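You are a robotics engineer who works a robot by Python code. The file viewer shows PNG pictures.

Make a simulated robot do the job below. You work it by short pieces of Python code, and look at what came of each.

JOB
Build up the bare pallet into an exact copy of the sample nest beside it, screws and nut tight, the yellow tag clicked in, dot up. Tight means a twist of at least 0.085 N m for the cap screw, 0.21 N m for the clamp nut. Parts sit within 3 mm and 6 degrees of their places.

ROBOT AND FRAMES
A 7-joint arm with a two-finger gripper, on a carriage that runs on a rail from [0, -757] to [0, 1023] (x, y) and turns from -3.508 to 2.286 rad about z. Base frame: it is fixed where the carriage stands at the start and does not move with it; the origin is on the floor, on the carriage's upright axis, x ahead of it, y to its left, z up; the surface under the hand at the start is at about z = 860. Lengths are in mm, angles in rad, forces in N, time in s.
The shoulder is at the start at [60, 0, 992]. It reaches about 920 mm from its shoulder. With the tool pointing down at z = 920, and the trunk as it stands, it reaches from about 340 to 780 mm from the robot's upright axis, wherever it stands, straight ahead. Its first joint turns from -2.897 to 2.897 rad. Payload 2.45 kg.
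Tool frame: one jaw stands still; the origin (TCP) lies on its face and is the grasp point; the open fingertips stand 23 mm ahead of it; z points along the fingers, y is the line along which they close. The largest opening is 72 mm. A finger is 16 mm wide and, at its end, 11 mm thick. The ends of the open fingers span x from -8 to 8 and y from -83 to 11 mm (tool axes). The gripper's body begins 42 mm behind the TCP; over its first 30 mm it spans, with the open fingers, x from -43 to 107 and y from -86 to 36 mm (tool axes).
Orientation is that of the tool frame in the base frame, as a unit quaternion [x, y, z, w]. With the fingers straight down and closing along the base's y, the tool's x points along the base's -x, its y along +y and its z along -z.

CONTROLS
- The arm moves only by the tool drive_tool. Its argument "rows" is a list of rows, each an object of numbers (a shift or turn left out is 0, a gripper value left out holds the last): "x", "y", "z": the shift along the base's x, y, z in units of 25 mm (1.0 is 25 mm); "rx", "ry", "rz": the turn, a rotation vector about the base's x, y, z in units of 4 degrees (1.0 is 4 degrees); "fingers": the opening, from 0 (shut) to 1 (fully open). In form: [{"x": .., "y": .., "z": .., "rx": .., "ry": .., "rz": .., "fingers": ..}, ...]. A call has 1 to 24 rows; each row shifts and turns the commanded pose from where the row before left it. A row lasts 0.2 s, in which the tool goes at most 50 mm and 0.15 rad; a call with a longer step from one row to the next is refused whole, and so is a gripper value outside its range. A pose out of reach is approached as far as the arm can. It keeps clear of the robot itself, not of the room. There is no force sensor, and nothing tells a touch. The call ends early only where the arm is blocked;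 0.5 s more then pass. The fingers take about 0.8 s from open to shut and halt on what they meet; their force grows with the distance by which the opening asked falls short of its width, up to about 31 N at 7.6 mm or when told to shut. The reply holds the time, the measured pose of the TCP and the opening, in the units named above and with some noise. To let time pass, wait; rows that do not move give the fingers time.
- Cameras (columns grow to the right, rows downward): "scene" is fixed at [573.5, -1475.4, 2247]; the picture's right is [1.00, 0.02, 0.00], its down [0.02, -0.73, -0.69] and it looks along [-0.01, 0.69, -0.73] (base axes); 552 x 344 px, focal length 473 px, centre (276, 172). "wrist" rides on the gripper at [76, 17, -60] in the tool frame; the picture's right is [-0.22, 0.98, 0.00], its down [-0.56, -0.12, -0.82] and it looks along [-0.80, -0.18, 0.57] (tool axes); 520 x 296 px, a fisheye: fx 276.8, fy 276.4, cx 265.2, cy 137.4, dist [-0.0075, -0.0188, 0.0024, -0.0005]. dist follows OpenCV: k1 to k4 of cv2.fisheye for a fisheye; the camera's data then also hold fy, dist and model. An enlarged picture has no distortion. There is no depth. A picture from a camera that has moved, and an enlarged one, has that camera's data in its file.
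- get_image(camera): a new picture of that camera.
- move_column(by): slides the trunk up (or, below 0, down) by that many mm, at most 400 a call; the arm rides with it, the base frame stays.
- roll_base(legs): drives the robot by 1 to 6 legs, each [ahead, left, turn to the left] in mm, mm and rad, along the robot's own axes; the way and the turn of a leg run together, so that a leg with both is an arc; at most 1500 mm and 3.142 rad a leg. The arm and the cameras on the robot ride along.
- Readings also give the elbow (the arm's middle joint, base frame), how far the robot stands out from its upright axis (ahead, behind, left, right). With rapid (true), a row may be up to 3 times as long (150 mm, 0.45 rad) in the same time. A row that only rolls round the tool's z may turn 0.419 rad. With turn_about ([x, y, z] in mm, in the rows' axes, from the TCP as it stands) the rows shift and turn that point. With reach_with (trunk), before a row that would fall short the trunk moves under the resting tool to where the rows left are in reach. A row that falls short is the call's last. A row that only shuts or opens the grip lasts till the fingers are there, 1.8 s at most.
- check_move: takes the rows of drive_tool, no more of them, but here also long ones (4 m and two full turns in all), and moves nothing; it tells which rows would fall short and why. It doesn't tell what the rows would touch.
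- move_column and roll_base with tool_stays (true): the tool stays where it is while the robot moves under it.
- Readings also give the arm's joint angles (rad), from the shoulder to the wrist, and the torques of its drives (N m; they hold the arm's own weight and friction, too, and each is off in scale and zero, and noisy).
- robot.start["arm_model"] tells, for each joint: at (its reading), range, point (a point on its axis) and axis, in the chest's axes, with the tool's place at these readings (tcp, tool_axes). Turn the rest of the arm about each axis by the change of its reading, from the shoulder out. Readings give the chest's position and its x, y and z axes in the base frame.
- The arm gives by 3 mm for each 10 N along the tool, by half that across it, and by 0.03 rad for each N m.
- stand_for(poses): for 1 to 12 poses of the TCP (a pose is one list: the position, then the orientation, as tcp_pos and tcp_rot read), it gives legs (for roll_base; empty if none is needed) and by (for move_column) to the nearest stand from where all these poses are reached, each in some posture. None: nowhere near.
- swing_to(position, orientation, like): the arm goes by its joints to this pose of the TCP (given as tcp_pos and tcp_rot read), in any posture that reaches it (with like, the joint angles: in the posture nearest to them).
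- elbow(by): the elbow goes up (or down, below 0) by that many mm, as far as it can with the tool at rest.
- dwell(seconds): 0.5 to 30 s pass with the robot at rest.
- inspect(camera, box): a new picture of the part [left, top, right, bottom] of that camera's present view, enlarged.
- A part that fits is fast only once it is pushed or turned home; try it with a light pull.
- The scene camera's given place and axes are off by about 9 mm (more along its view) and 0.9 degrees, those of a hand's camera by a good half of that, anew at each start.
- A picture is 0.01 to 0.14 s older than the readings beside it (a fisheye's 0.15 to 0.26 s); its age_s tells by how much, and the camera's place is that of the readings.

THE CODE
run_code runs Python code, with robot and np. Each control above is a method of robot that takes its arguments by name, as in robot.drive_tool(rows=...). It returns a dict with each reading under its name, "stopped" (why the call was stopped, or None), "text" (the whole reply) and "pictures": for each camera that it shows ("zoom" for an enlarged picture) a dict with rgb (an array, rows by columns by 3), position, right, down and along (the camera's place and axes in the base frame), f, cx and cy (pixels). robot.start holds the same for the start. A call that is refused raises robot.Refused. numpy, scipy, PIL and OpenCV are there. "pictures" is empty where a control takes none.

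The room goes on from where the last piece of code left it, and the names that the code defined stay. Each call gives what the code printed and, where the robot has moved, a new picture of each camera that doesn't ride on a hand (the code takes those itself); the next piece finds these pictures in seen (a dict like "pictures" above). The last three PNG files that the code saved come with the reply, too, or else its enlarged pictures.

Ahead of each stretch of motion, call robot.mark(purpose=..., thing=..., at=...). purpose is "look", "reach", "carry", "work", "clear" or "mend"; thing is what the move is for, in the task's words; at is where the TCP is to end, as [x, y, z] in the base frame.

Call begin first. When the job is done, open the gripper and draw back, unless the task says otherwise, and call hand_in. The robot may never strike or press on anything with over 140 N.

Request:
begin()

```text
The code runs in /workdir/runs/start0.
clock: 0.0
tcp_pos: [344.7, -425.8, 1100.7]
tcp_rot: [0.0, 1.0, 0.001, 0.0]
finger_gap: 71.9
joint angles: [1.052, 0.4, 0.101, 1.501, -0.468, 1.473, -1.37]
joint torques: [0.31, -19.88, -0.24, -8.12, -0.12, -0.06, 0.08]
elbow: [162.0, -167.9, 1349.0]
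trunk travel left (down, up): [-475.0, 115.0]
robot x, y, heading: [-0.4, -2.7, -0.003]
stands out: [405.0, 228.0, 1233.0, 967.0]
chest position: [-0.6, 0.0, 992.2]
chest axes: [[1.0, 0.0, 0.0], [0.0, 1.0, 0.0], [0.0, 0.0, 1.0]]
at 0 s; pictures: scene
```

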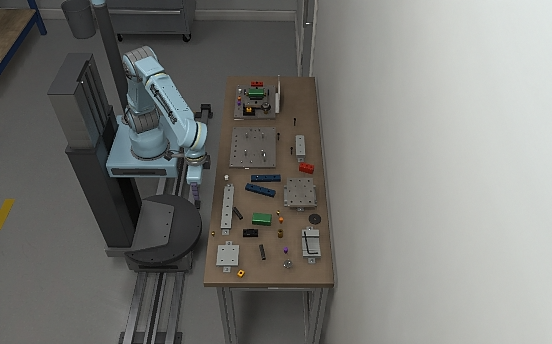

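```python
import json
from PIL import Image
print({k:(v if k!='pictures' else list(v.keys())) for k,v in robot.start.items() if k!='text'})
def save(p,name,scale=1):
    im=Image.fromarray(p['rgb'])
    if scale!=1: im=im.resize((int(im.width*scale),int(im.height*scale)),Image.LANCZOS)
    im.save(name)
Z={}
for n,b in dict(a=[222,70,314,127],b=[222,120,314,177],c=[205,165,335,290]).items():
    r=robot.inspect(camera='scene',box=b)
    p=r['pictures']['zoom']; Z[n]=p
    print({k:v for k,v in p.items() if k!='rgb'},p['rgb'].shape)
    save(p,n+'.png')
```

```text
{'stopped': None, 'clock': 0.0, 'tcp_pos': [344.7, -425.8, 1100.7], 'tcp_rot': [0.0, 1.0, 0.001, 0.0], 'finger_gap': 71.9, 'joint angles': [1.052, 0.4, 0.101, 1.501, -0.468, 1.473, -1.37], 'joint torques': [0.31, -19.88, -0.24, -8.12, -0.12, -0.06, 0.08], 'elbow': [162.0, -167.9, 1349.0], 'trunk travel left (down, up)': [-475.0, 115.0], 'robot x, y, heading': [-0.4, -2.7, -0.003], 'stands out': [405.0, 228.0, 1233.0, 967.0], 'chest position': [-0.6, 0.0, 992.2], 'chest axes': [[1.0, 0.0, 0.0], [0.0, 1.0, 0.0], [0.0, 0.0, 1.0]], 'pictures': ['scene', 'wrist'], 'arm_model': {'at': [1.05226, 0.39985, 0.10193, 1.50151, -0.46827, 1.47376, -1.36991], 'range': [[-2.86234, 2.86234], [-1.46608, 2.05949], [-2.56563, 2.56563], [0.03491, 2.56563], [-2.86234, 2.86234], [-2.86234, 2.86234], [-3.00197, 3.00197]], 'point': [[60.0, 0.0, -168.4], [60.0, 0.0, 0.0], [83.5, -41.2, 112.2], [159.1, -165.7, 359.1], [222.5, -256.2, 361.8], [344.7, -425.3, 290.7], [344.7, -425.3, 220.7]], 'axis': [[0.0, 0.0, -1.0], [0.8685, 0.4956, 0.0], [0.1929, -0.3381, 0.9211], [0.8176, 0.5744, 0.0396], [0.5546, -0.7671, -0.3225], [0.8486, 0.1718, -0.5003], [-0.0001, -0.0006, -1.0]], 'slides': [False, False, False, False, False, False, False], 'tcp':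 [344.7, -425.4, 109.1], 'tool_axes': [[-1.0, 0.0008, 0.0001], [0.0008, 1.0, -0.0006], [-0.0001, -0.0006, -1.0]]}}
{'position': array([  573.5, -1475.4,  2247. ]), 'right': array([0.9998, 0.0217, 0.    ]), 'down': array([ 0.0157, -0.7254, -0.6881]), 'along': array([-0.0149,  0.688 , -0.7256]), 'f': 2835.4, 'cx': 324.0, 'cy': 613.0, 'age_s': 0.044} (344, 552, 3)
{'position': array([  573.5, -1475.4,  2247. ]), 'right': array([0.9998, 0.0217, 0.    ]), 'down': array([ 0.0157, -0.7254, -0.6881]), 'along': array([-0.0149,  0.688 , -0.7256]), 'f': 2835.4, 'cx': 324.0, 'cy': 313.0, 'age_s': 0.044} (344, 552, 3)
{'position': array([  573.5, -1475.4,  2247. ]), 'right': array([0.9998, 0.0217, 0.    ]), 'down': array([ 0.0157, -0.7254, -0.6881]), 'along': array([-0.0149,  0.688 , -0.7256]), 'f': 1300.5, 'cx': 292.5, 'cy': 19.3, 'age_s': 0.044} (344, 552, 3)
at 0 s; pictures: a.png, b.png, c.png
```

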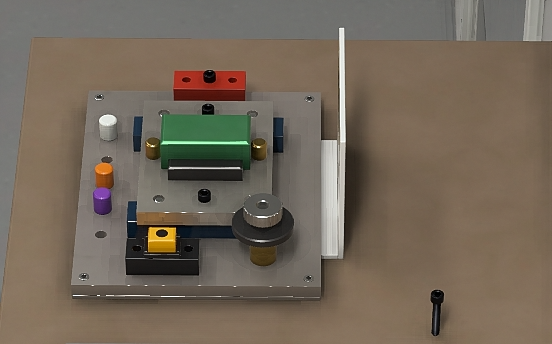

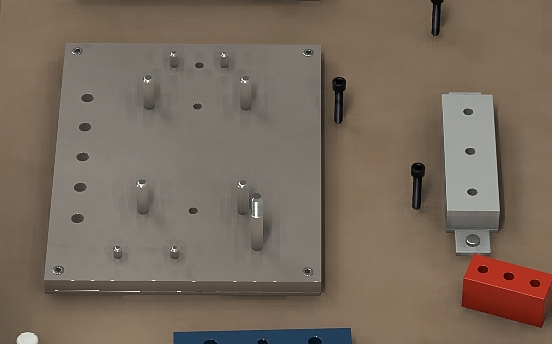

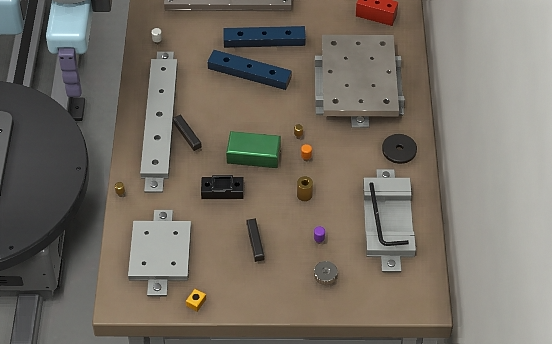

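```python
for n,b in dict(a=[210,168,302,225],b=[262,168,354,225],c=[205,215,297,272]).items():
    r=robot.inspect(camera='scene',box=b)
    p=r['pictures']['zoom']; Z[n+'2']=p
    save(p,n+'.png',2)
```

```text
at 0 s; pictures: a.png, b.png, c.png
```

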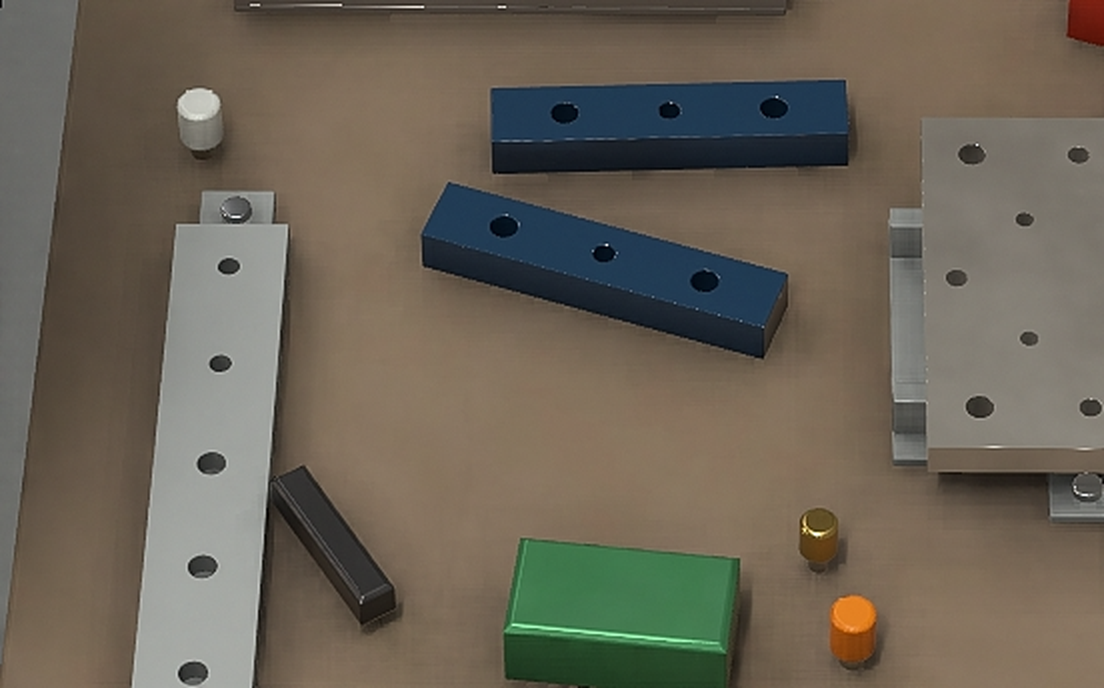

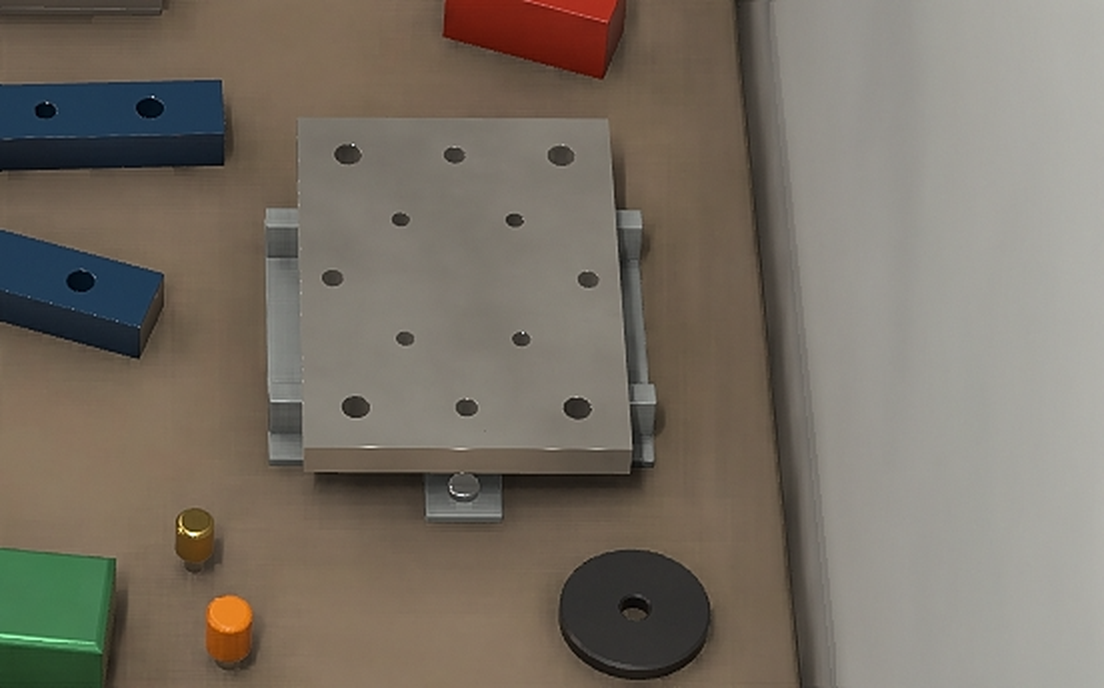

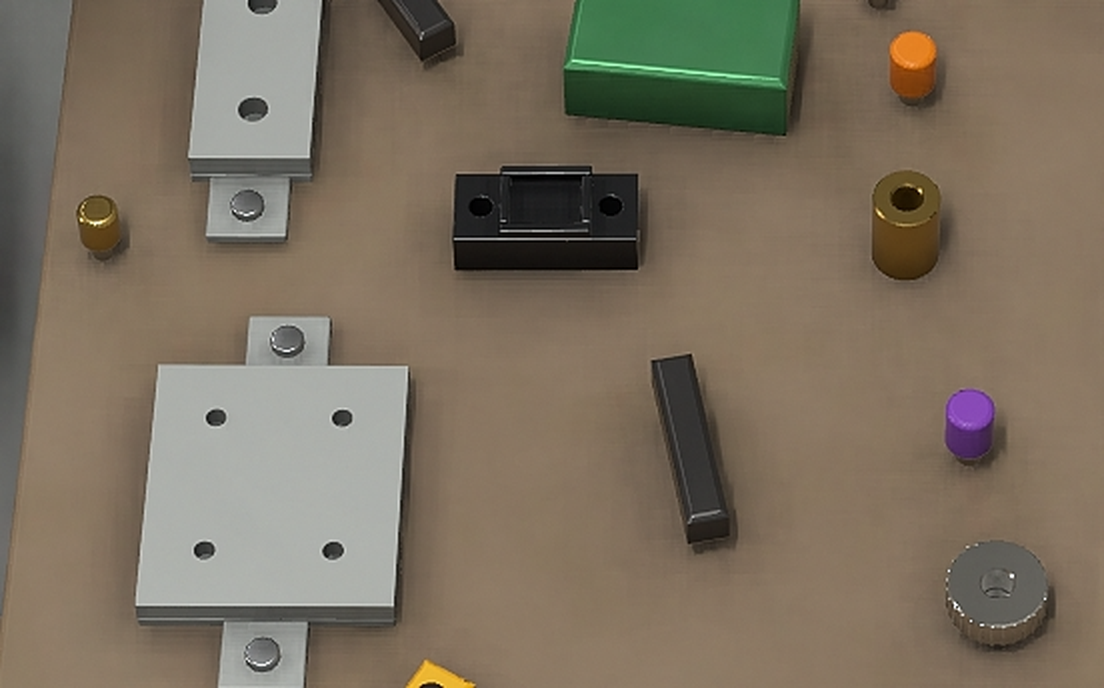

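```python
for n,b in dict(a=[245,222,337,279],b=[230,72,290,124]).items():
    r=robot.inspect(camera='scene',box=b)
    p=r['pictures']['zoom']; Z[n+'3']=p
    save(p,n+'.png',2.5)
r=robot.get_image(camera='wrist'); p=r['pictures']['wrist']; save(p,'w.png',2)
print({k:v for k,v in p.items() if k!='rgb'})
```

```text
{'position': array([ 270.2, -408.1, 1161. ]), 'right': array([ 0.2199,  0.9756, -0.001 ]), 'down': array([ 0.5607, -0.1255,  0.8185]), 'along': array([ 0.7983, -0.1805, -0.5746]), 'f': 276.8, 'cx': 265.2, 'cy': 137.4, 'fy': 276.4, 'dist': array([-0.0075, -0.0188,  0.0024, -0.0005]), 'model': 'fisheye', 'age_s': 0.206}
at 0 s; pictures: a.png, b.png, w.png
```

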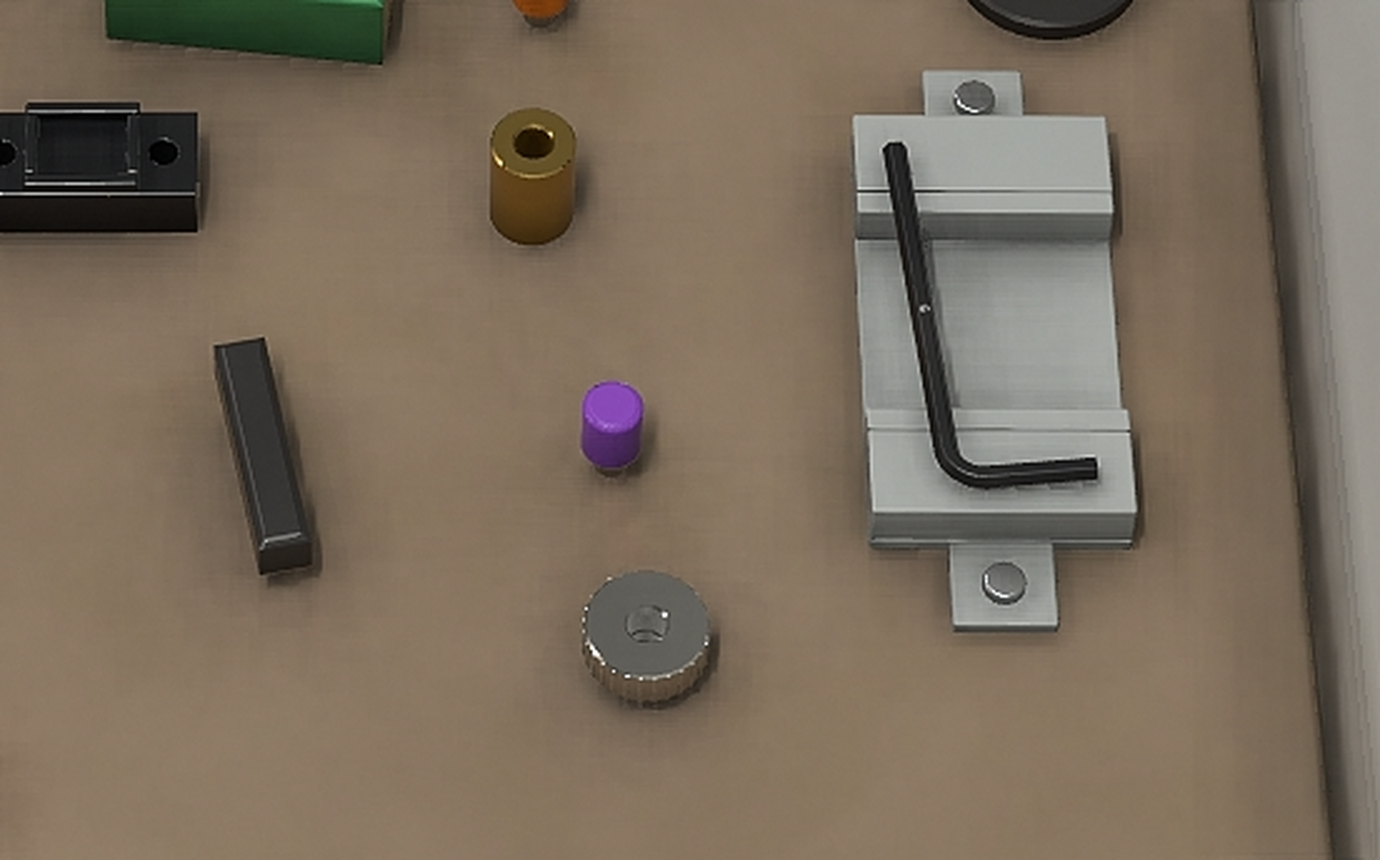

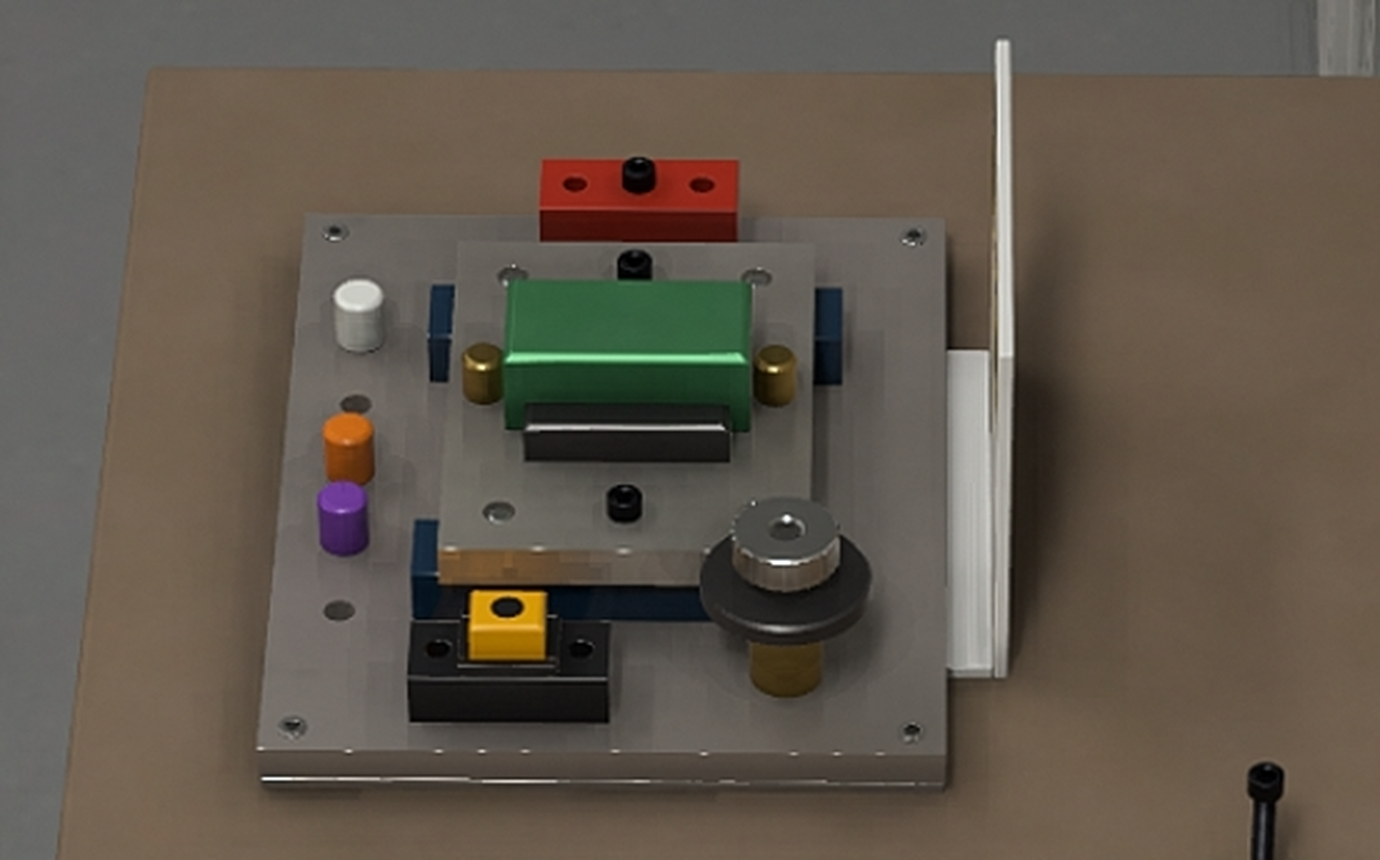

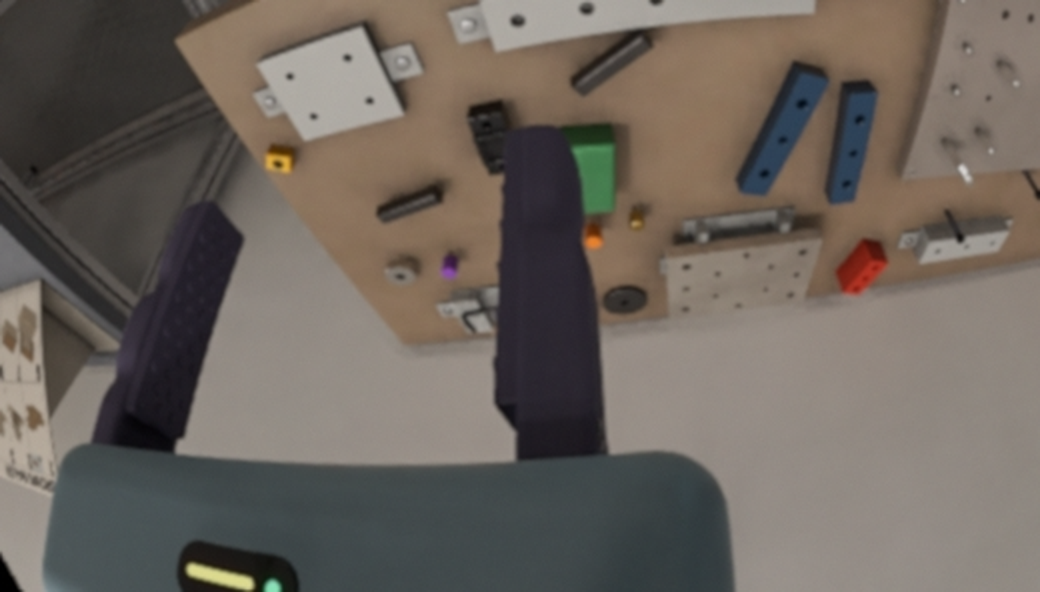

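```python
import time, pickle, os, cv2
print(robot.start['text'] if 'text' in robot.start else None)
t=time.time()
r=robot.inspect(camera='wrist',box=[330,90,417,139]); p=r['pictures']['zoom']
print(time.time()-t, {k:v for k,v in p.items() if k!='rgb'},p['rgb'].shape)
print({k:v for k,v in r.items() if k!='pictures'})
save(p,'a.png',2)
r=robot.inspect(camera='wrist',box=[320,85,440,160]); p=r['pictures']['zoom']; save(p,'b.png',2.5)
r=robot.inspect(camera='wrist',box=[430,60,520,135]); p=r['pictures']['zoom']; save(p,'c.png',2.5)
```

```text
clock: 0.0
tcp_pos: [344.7, -425.8, 1100.7]
tcp_rot: [0.0, 1.0, 0.001, 0.0]
finger_gap: 71.9
joint angles: [1.052, 0.4, 0.101, 1.501, -0.468, 1.473, -1.37]
joint torques: [0.31, -19.88, -0.24, -8.12, -0.12, -0.06, 0.08]
elbow: [162.0, -167.9, 1349.0]
trunk travel left (down, up): [-475.0, 115.0]
robot x, y, heading: [-0.4, -2.7, -0.003]
stands out: [405.0, 228.0, 1233.0, 967.0]
chest position: [-0.6, 0.0, 992.2]
chest axes: [[1.0, 0.0, 0.0], [0.0, 1.0, 0.0], [0.0, 0.0, 1.0]]
1.639158010482788 {'position': array([ 270.2, -408.1, 1161. ]), 'right': array([ 0.2199,  0.9756, -0.001 ]), 'down': array([ 0.5607, -0.1255,  0.8185]), 'along': array([ 0.7983, -0.1805, -0.5746]), 'f': 1357.9, 'cx': -323.9, 'cy': 387.2, 'age_s': 0.206} (520, 520, 3)
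{'stopped': None, 'text': '4.91 times; it has an f, cx and cy of its own', '4.91 times; it has an f, cx and cy of its own': ''}
at 0 s; pictures: a.png, b.png, c.png
```

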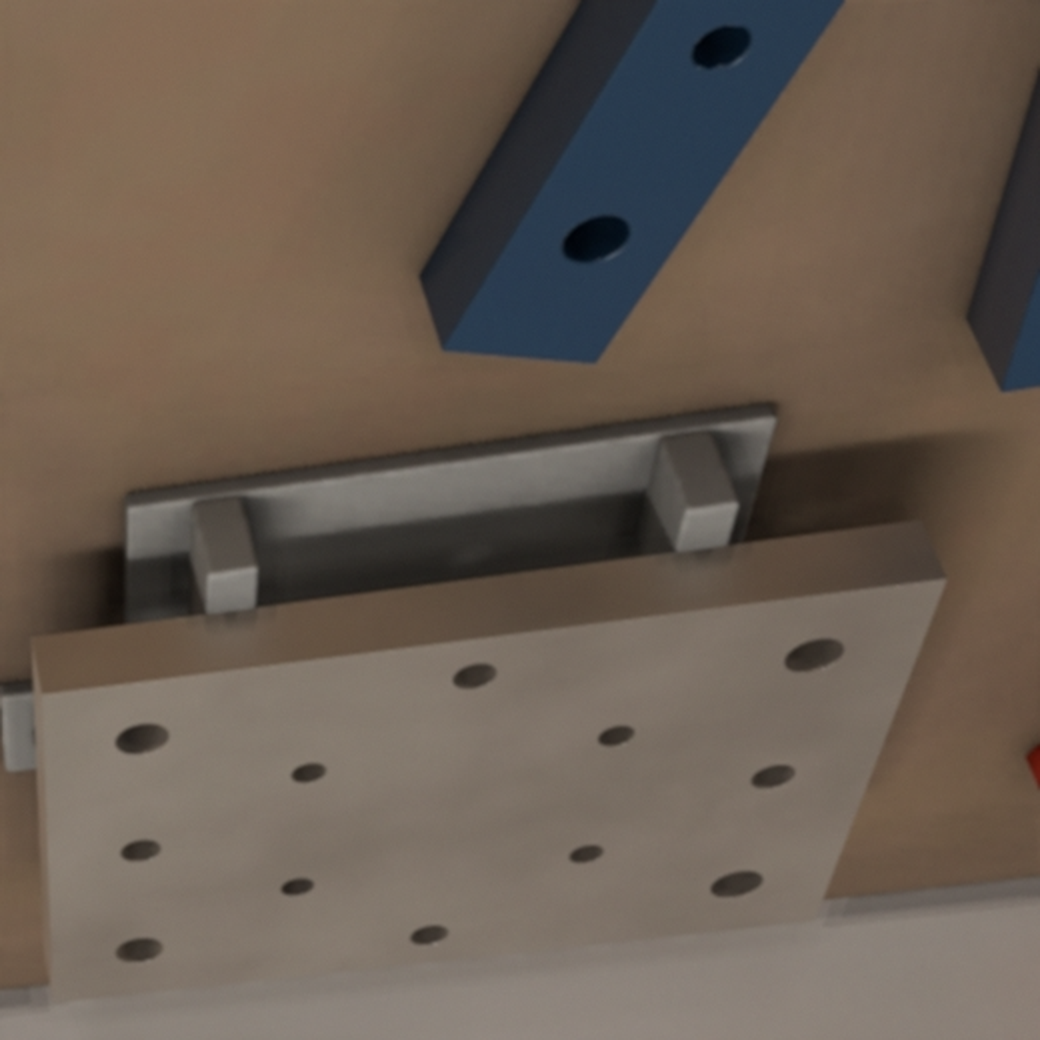

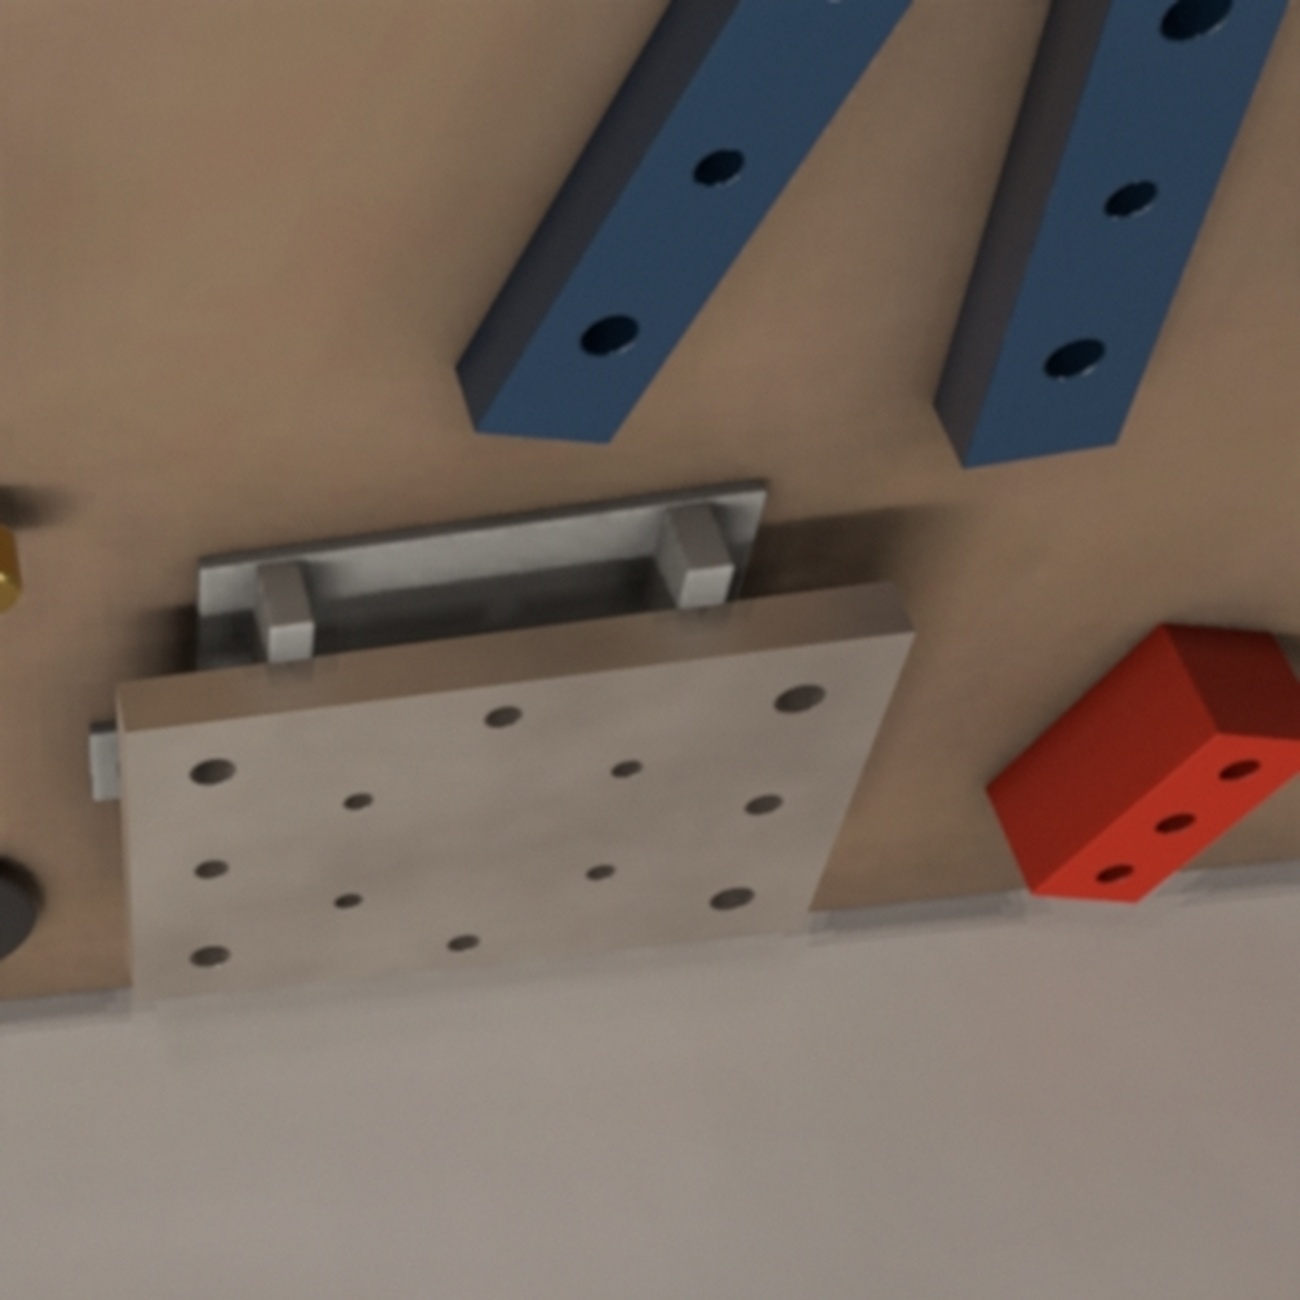

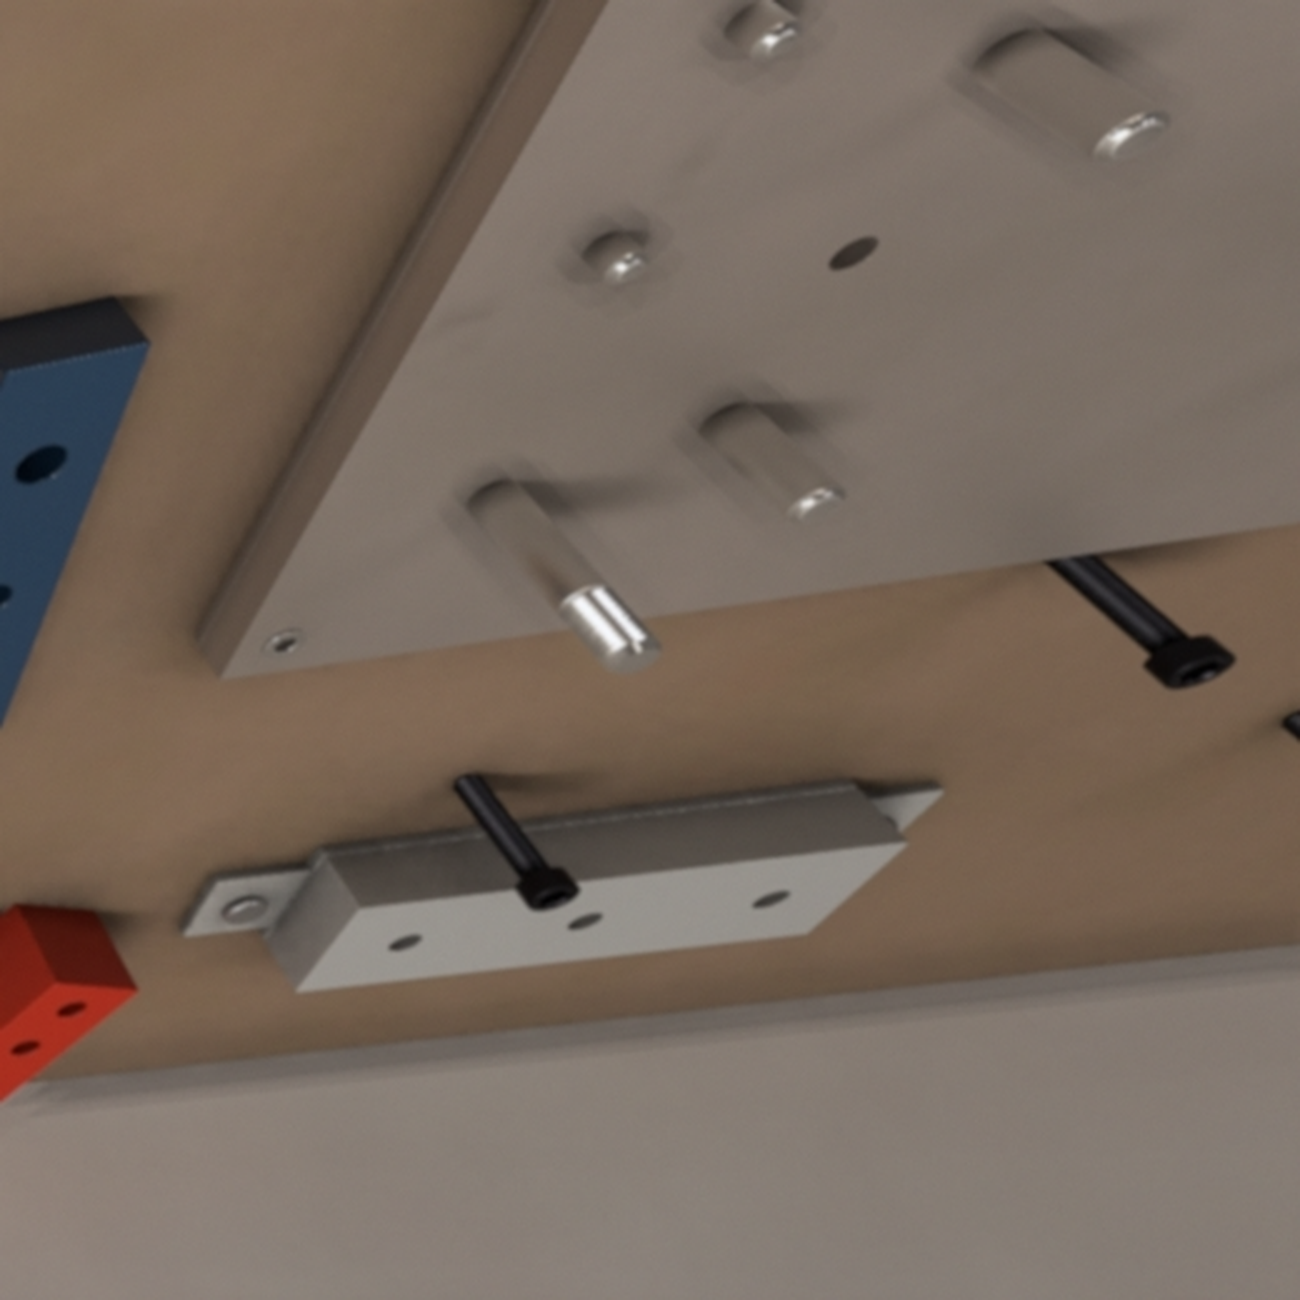

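```python
for i in range(4):
    r=robot.get_image(camera='wrist'); p=r['pictures']['wrist']
    print({k:v for k,v in r.items() if k not in('pictures',)}, p['position'],p['right'],p['down'],p['along'])
print(os.listdir('.'))
print([m for m in dir(robot) if not m.startswith('_')])
print(robot.check_move(rows=[{'z':-1}]))
import scipy; print(scipy.__version__, cv2.__version__, os.cpu_count())
try:
    import matplotlib; print('mpl')
except Exception as e: print(e)
```

```text
{'stopped': None, 'text': 'taken', 'taken': ''} [ 270.2 -408.1 1161. ] [ 0.2199  0.9756 -0.001 ] [ 0.5607 -0.1255  0.8185] [ 0.7983 -0.1805 -0.5746]
{'stopped': None, 'text': 'taken', 'taken': ''} [ 270.2 -408.1 1161. ] [ 0.2199  0.9756 -0.001 ] [ 0.5607 -0.1255  0.8185] [ 0.7983 -0.1805 -0.5746]
{'stopped': None, 'text': 'taken', 'taken': ''} [ 270.2 -408.1 1161. ] [ 0.2199  0.9756 -0.001 ] [ 0.5607 -0.1255  0.8185] [ 0.7983 -0.1805 -0.5746]
{'stopped': None, 'text': 'taken', 'taken': ''} [ 270.2 -408.1 1161. ] [ 0.2199  0.9756 -0.001 ] [ 0.5607 -0.1255  0.8185] [ 0.7983 -0.1805 -0.5746]
['now.json', '.link', '.new', 'a.png', '.mark', 'c.png', 'w.png', '.shown', 'printed.txt', 'pics', 'b.png']
['Refused', 'start']
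{'stopped': None, 'text': 'every row is in reach', 'every row is in reach': '', 'pictures': {}}
1.16.1 4.12.0 2
No module named 'matplotlib'
at 0 s; pictures: scene
```

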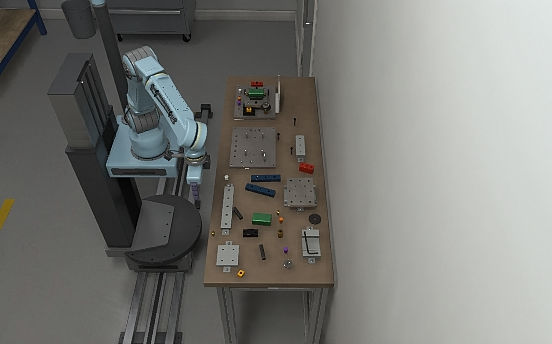

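```python
LIB=r'''
import numpy as np, cv2, time, pickle
from PIL import Image, ImageDraw
from scipy.spatial.transform import Rotation as Rot
from scipy.optimize import least_squares
from scipy import ndimage as ndi
np.set_printoptions(precision=3,suppress=True,linewidth=160)
A=lambda *a: np.array(a if len(a)>1 else a[0],float)
def unit(v): v=np.asarray(v,float); return v/np.linalg.norm(v,axis=-1,keepdims=True)
def orth(R):
    u,s,vt=np.linalg.svd(R); return u@vt
def rv(v): return Rot.from_rotvec(v).as_matrix()
def Rz(deg): return rv([0,0,np.radians(deg)])
class View:
    """pinhole picture; R columns = right, down, along; pixel index coordinates"""
    def __init__(s,img,R,C,f,cx,cy,kind=None):
        s.img=img; s.R0=orth(R); s.C0=A(C); s.R=s.R0.copy(); s.C=s.C0.copy(); s.f=f; s.cx=cx; s.cy=cy; s.kind=kind
    def proj(s,P):
        q=(np.asarray(P,float)-s.C)@s.R
        return np.stack([s.f*q[...,0]/q[...,2]+s.cx,s.f*q[...,1]/q[...,2]+s.cy],-1)
    def ray(s,uv):
        uv=np.asarray(uv,float)
        return unit(np.stack([(uv[...,0]-s.cx)/s.f,(uv[...,1]-s.cy)/s.f,np.ones(uv.shape[:-1])],-1)@s.R.T)
    def onz(s,uv,z):
        d=s.ray(uv); return s.C+d*((z-s.C[2])/d[...,2])[...,None]
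    def onplane(s,uv,P0,n):
        d=s.ray(uv); n=A(n); return s.C+d*(((A(P0)-s.C)@n)/(d@n))[...,None]
def pic2view(p,kind=None):
    return View(p['rgb'],np.stack([p['right'],p['down'],p['along']],1),p['position'],p['f'],p['cx']-.5,p['cy']-.5,kind)
def merge(vs,f=None):
    f=f or max(v.f for v in vs)
    x0=min((-.5-v.cx)/v.f for v in vs); x1=max((v.img.shape[1]-.5-v.cx)/v.f for v in vs)
    y0=min((-.5-v.cy)/v.f for v in vs); y1=max((v.img.shape[0]-.5-v.cy)/v.f for v in vs)
    W=int(round((x1-x0)*f)); H=int(round((y1-y0)*f)); cx=-x0*f-.5; cy=-y0*f-.5
    acc=np.zeros((H,W,3),np.float32); ws=np.zeros((H,W),np.float32)
    for v in vs:
        k=f/v.f; M=np.array([[k,0,cx-k*v.cx],[0,k,cy-k*v.cy]])
        h,w=v.img.shape[:2]
        wt=np.minimum.outer(np.minimum(np.arange(h)+1,h-np.arange(h)),np.minimum(np.arange(w)+1,w-np.arange(w))).clip(0,25).astype(np.float32)
        a=cv2.warpAffine(v.img.astype(np.float32),M,(W,H),flags=cv2.INTER_CUBIC,borderMode=cv2.BORDER_REPLICATE); b=cv2.warpAffine(wt,M,(W,H),flags=cv2.INTER_LINEAR)
        acc+=a*b[...,None]; ws+=b
    return View((acc/np.maximum(ws,1e-6)[...,None]).clip(0,255).round().astype(np.uint8),vs[0].R0,vs[0].C0,f,cx,cy,vs[0].kind)
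def look(v,P,size,px=700,up=(0,0,1),aspect=1.0,gain=1.0,gamma=1.0):
    """re-render v as an upright pinhole aimed at P, 'size' mm wide there"""
    P=A(P); a=unit(P-v.C); r=unit(np.cross(a,up)); d=np.cross(a,r); R=np.stack([r,d,a],1)
    f=px*np.linalg.norm(P-v.C)/size; W=px; H=int(px*aspect)
    K2=np.array([[f,0,(W-1)/2],[0,f,(H-1)/2],[0,0,1]]); K=np.array([[v.f,0,v.cx],[0,v.f,v.cy],[0,0,1]])
    Hm=K@v.R.T@R@np.linalg.inv(K2)
    src=v.img
    if f<0.6*v.f: src=cv2.GaussianBlur(src,(0,0),0.4*v.f/f)
    im=cv2.warpPerspective(src,Hm,(W,H),flags=cv2.INTER_CUBIC|cv2.WARP_INVERSE_MAP)
    if gain!=1 or gamma!=1: im=(255*np.clip(im*(gain/255.),0,1)**gamma).astype(np.uint8)
    o=View(im,R,v.C,f,(W-1)/2,(H-1)/2,v.kind); o.src=v; return o
def ortho(v,z,x0,x1,y0,y1,s=4):
    """top view on plane z: columns +x, rows -y"""
    X,Y=np.meshgrid(np.arange(x0,x1,1/s),np.arange(y1,y0,-1/s))
    uv=v.proj(np.stack([X,Y,np.full_like(X,z)],-1)).astype(np.float32)
    return cv2.remap(v.img,uv[...,0],uv[...,1],cv2.INTER_CUBIC)
def draw(v,lines=(),pts=(),col=(0,255,0),img=None,labels=None):
    im=(v.img if img is None else img).copy()
    for L in lines:
        uv=v.proj(L)
        if np.all(np.abs(uv)<2e4): cv2.polylines(im,[np.round(uv*16).astype(np.int32)],False,col,1,cv2.LINE_AA,4)
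    for i,P in enumerate(pts):
        u=v.proj(P)
        if np.all(np.abs(u)<2e4):
            cv2.drawMarker(im,tuple(int(round(t)) for t in u),(255,0,255),cv2.MARKER_CROSS,9,1)
            if labels: cv2.putText(im,str(labels[i]),(int(u[0])+6,int(u[1])-4),0,0.45,(255,255,0),1,cv2.LINE_AA)
    return im
def out(name,*ims):
    h=max(i.shape[0] for i in ims)
    Image.fromarray(np.hstack([np.pad(i,((0,h-i.shape[0]),(0,2),(0,0))) for i in ims])).save(name+'.png')
def circ(c,r,n=48,R=np.eye(3),a0=0,a1=360):
    t=np.radians(np.linspace(a0,a1,n+1)); return A(c)+np.stack([r*np.cos(t),r*np.sin(t),0*t],1)@R.T
def boxl(c,sx,sy,z0,z1,R=np.eye(3)):
    q=A([[-1,-1],[1,-1],[1,1],[-1,1],[-1,-1]])*[sx/2,sy/2]
    lo=np.c_[q,np.full(5,z0)]@R.T+A(c); hi=np.c_[q,np.full(5,z1)]@R.T+A(c)
    return [lo,hi]+[np.stack([lo[i],hi[i]]) for i in range(4)]
def tri(rays):
    M=np.zeros((3,3)); b=np.zeros(3)
    for C,d,*w in rays:
        N=(np.eye(3)-np.outer(d,d))*(w[0] if w else 1); M+=N; b+=N@C
    P=np.linalg.solve(M,b); return P,[float(np.linalg.norm(np.cross(P-r[0],r[1]))) for r in rays]
FK=[-0.0075,-0.0188,0.0024,-0.0005]
def fish(q):
    q=A(q); r=np.hypot(q[0],q[1]); th=np.arctan2(r,q[2]); td=th*(1+FK[0]*th**2+FK[1]*th**4+FK[2]*th**6+FK[3]*th**8)
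    return A(276.8*td*q[0]/max(r,1e-9)+265.2,276.4*td*q[1]/max(r,1e-9)+137.4)
'''
open('lib.py','w').write(LIB); exec(LIB)
def zoom(cam,box):
    return pic2view(robot.inspect(camera=cam,box=[float(b) for b in box])['pictures']['zoom'],cam)
t=time.time()
vs=[zoom('scene',[x,y,x+92,y+57]) for x in (172,254) for y in range(64,270,45)]
S0=merge(vs); print(S0.img.shape,S0.f,time.time()-t)
vs=[]
for x in range(60,520,66):
    for y in range(0,180,58):
        x0=min(x,520-80); v=zoom('wrist',[x0,y,x0+80,y+72]); vs.append(v)
print([round(v.f) for v in vs],time.time()-t)
W0=merge(vs,1660); print(W0.img.shape)
pickle.dump({k:vars(v) for k,v in dict(S0=S0,W0=W0).items()},open('start_views.pkl','wb'))
out('a',cv2.resize(W0.img,None,fx=0.4,fy=0.4,interpolation=cv2.INTER_AREA))
out('b',S0.img)
```

```text
(1424, 1044, 3) 2835.4 8.482768297195435
[916, 1079, 1138, 1004, 1322, 1470, 1519, 1404, 1600, 1708, 1738, 1661, 1600, 1708, 1738, 1664, 1325, 1472, 1522, 1405, 919, 1081, 1140, 1007, 584, 734, 788, 664] 47.66743755340576
(3033, 4504, 3)
at 0 s; pictures: a.png, b.png
```

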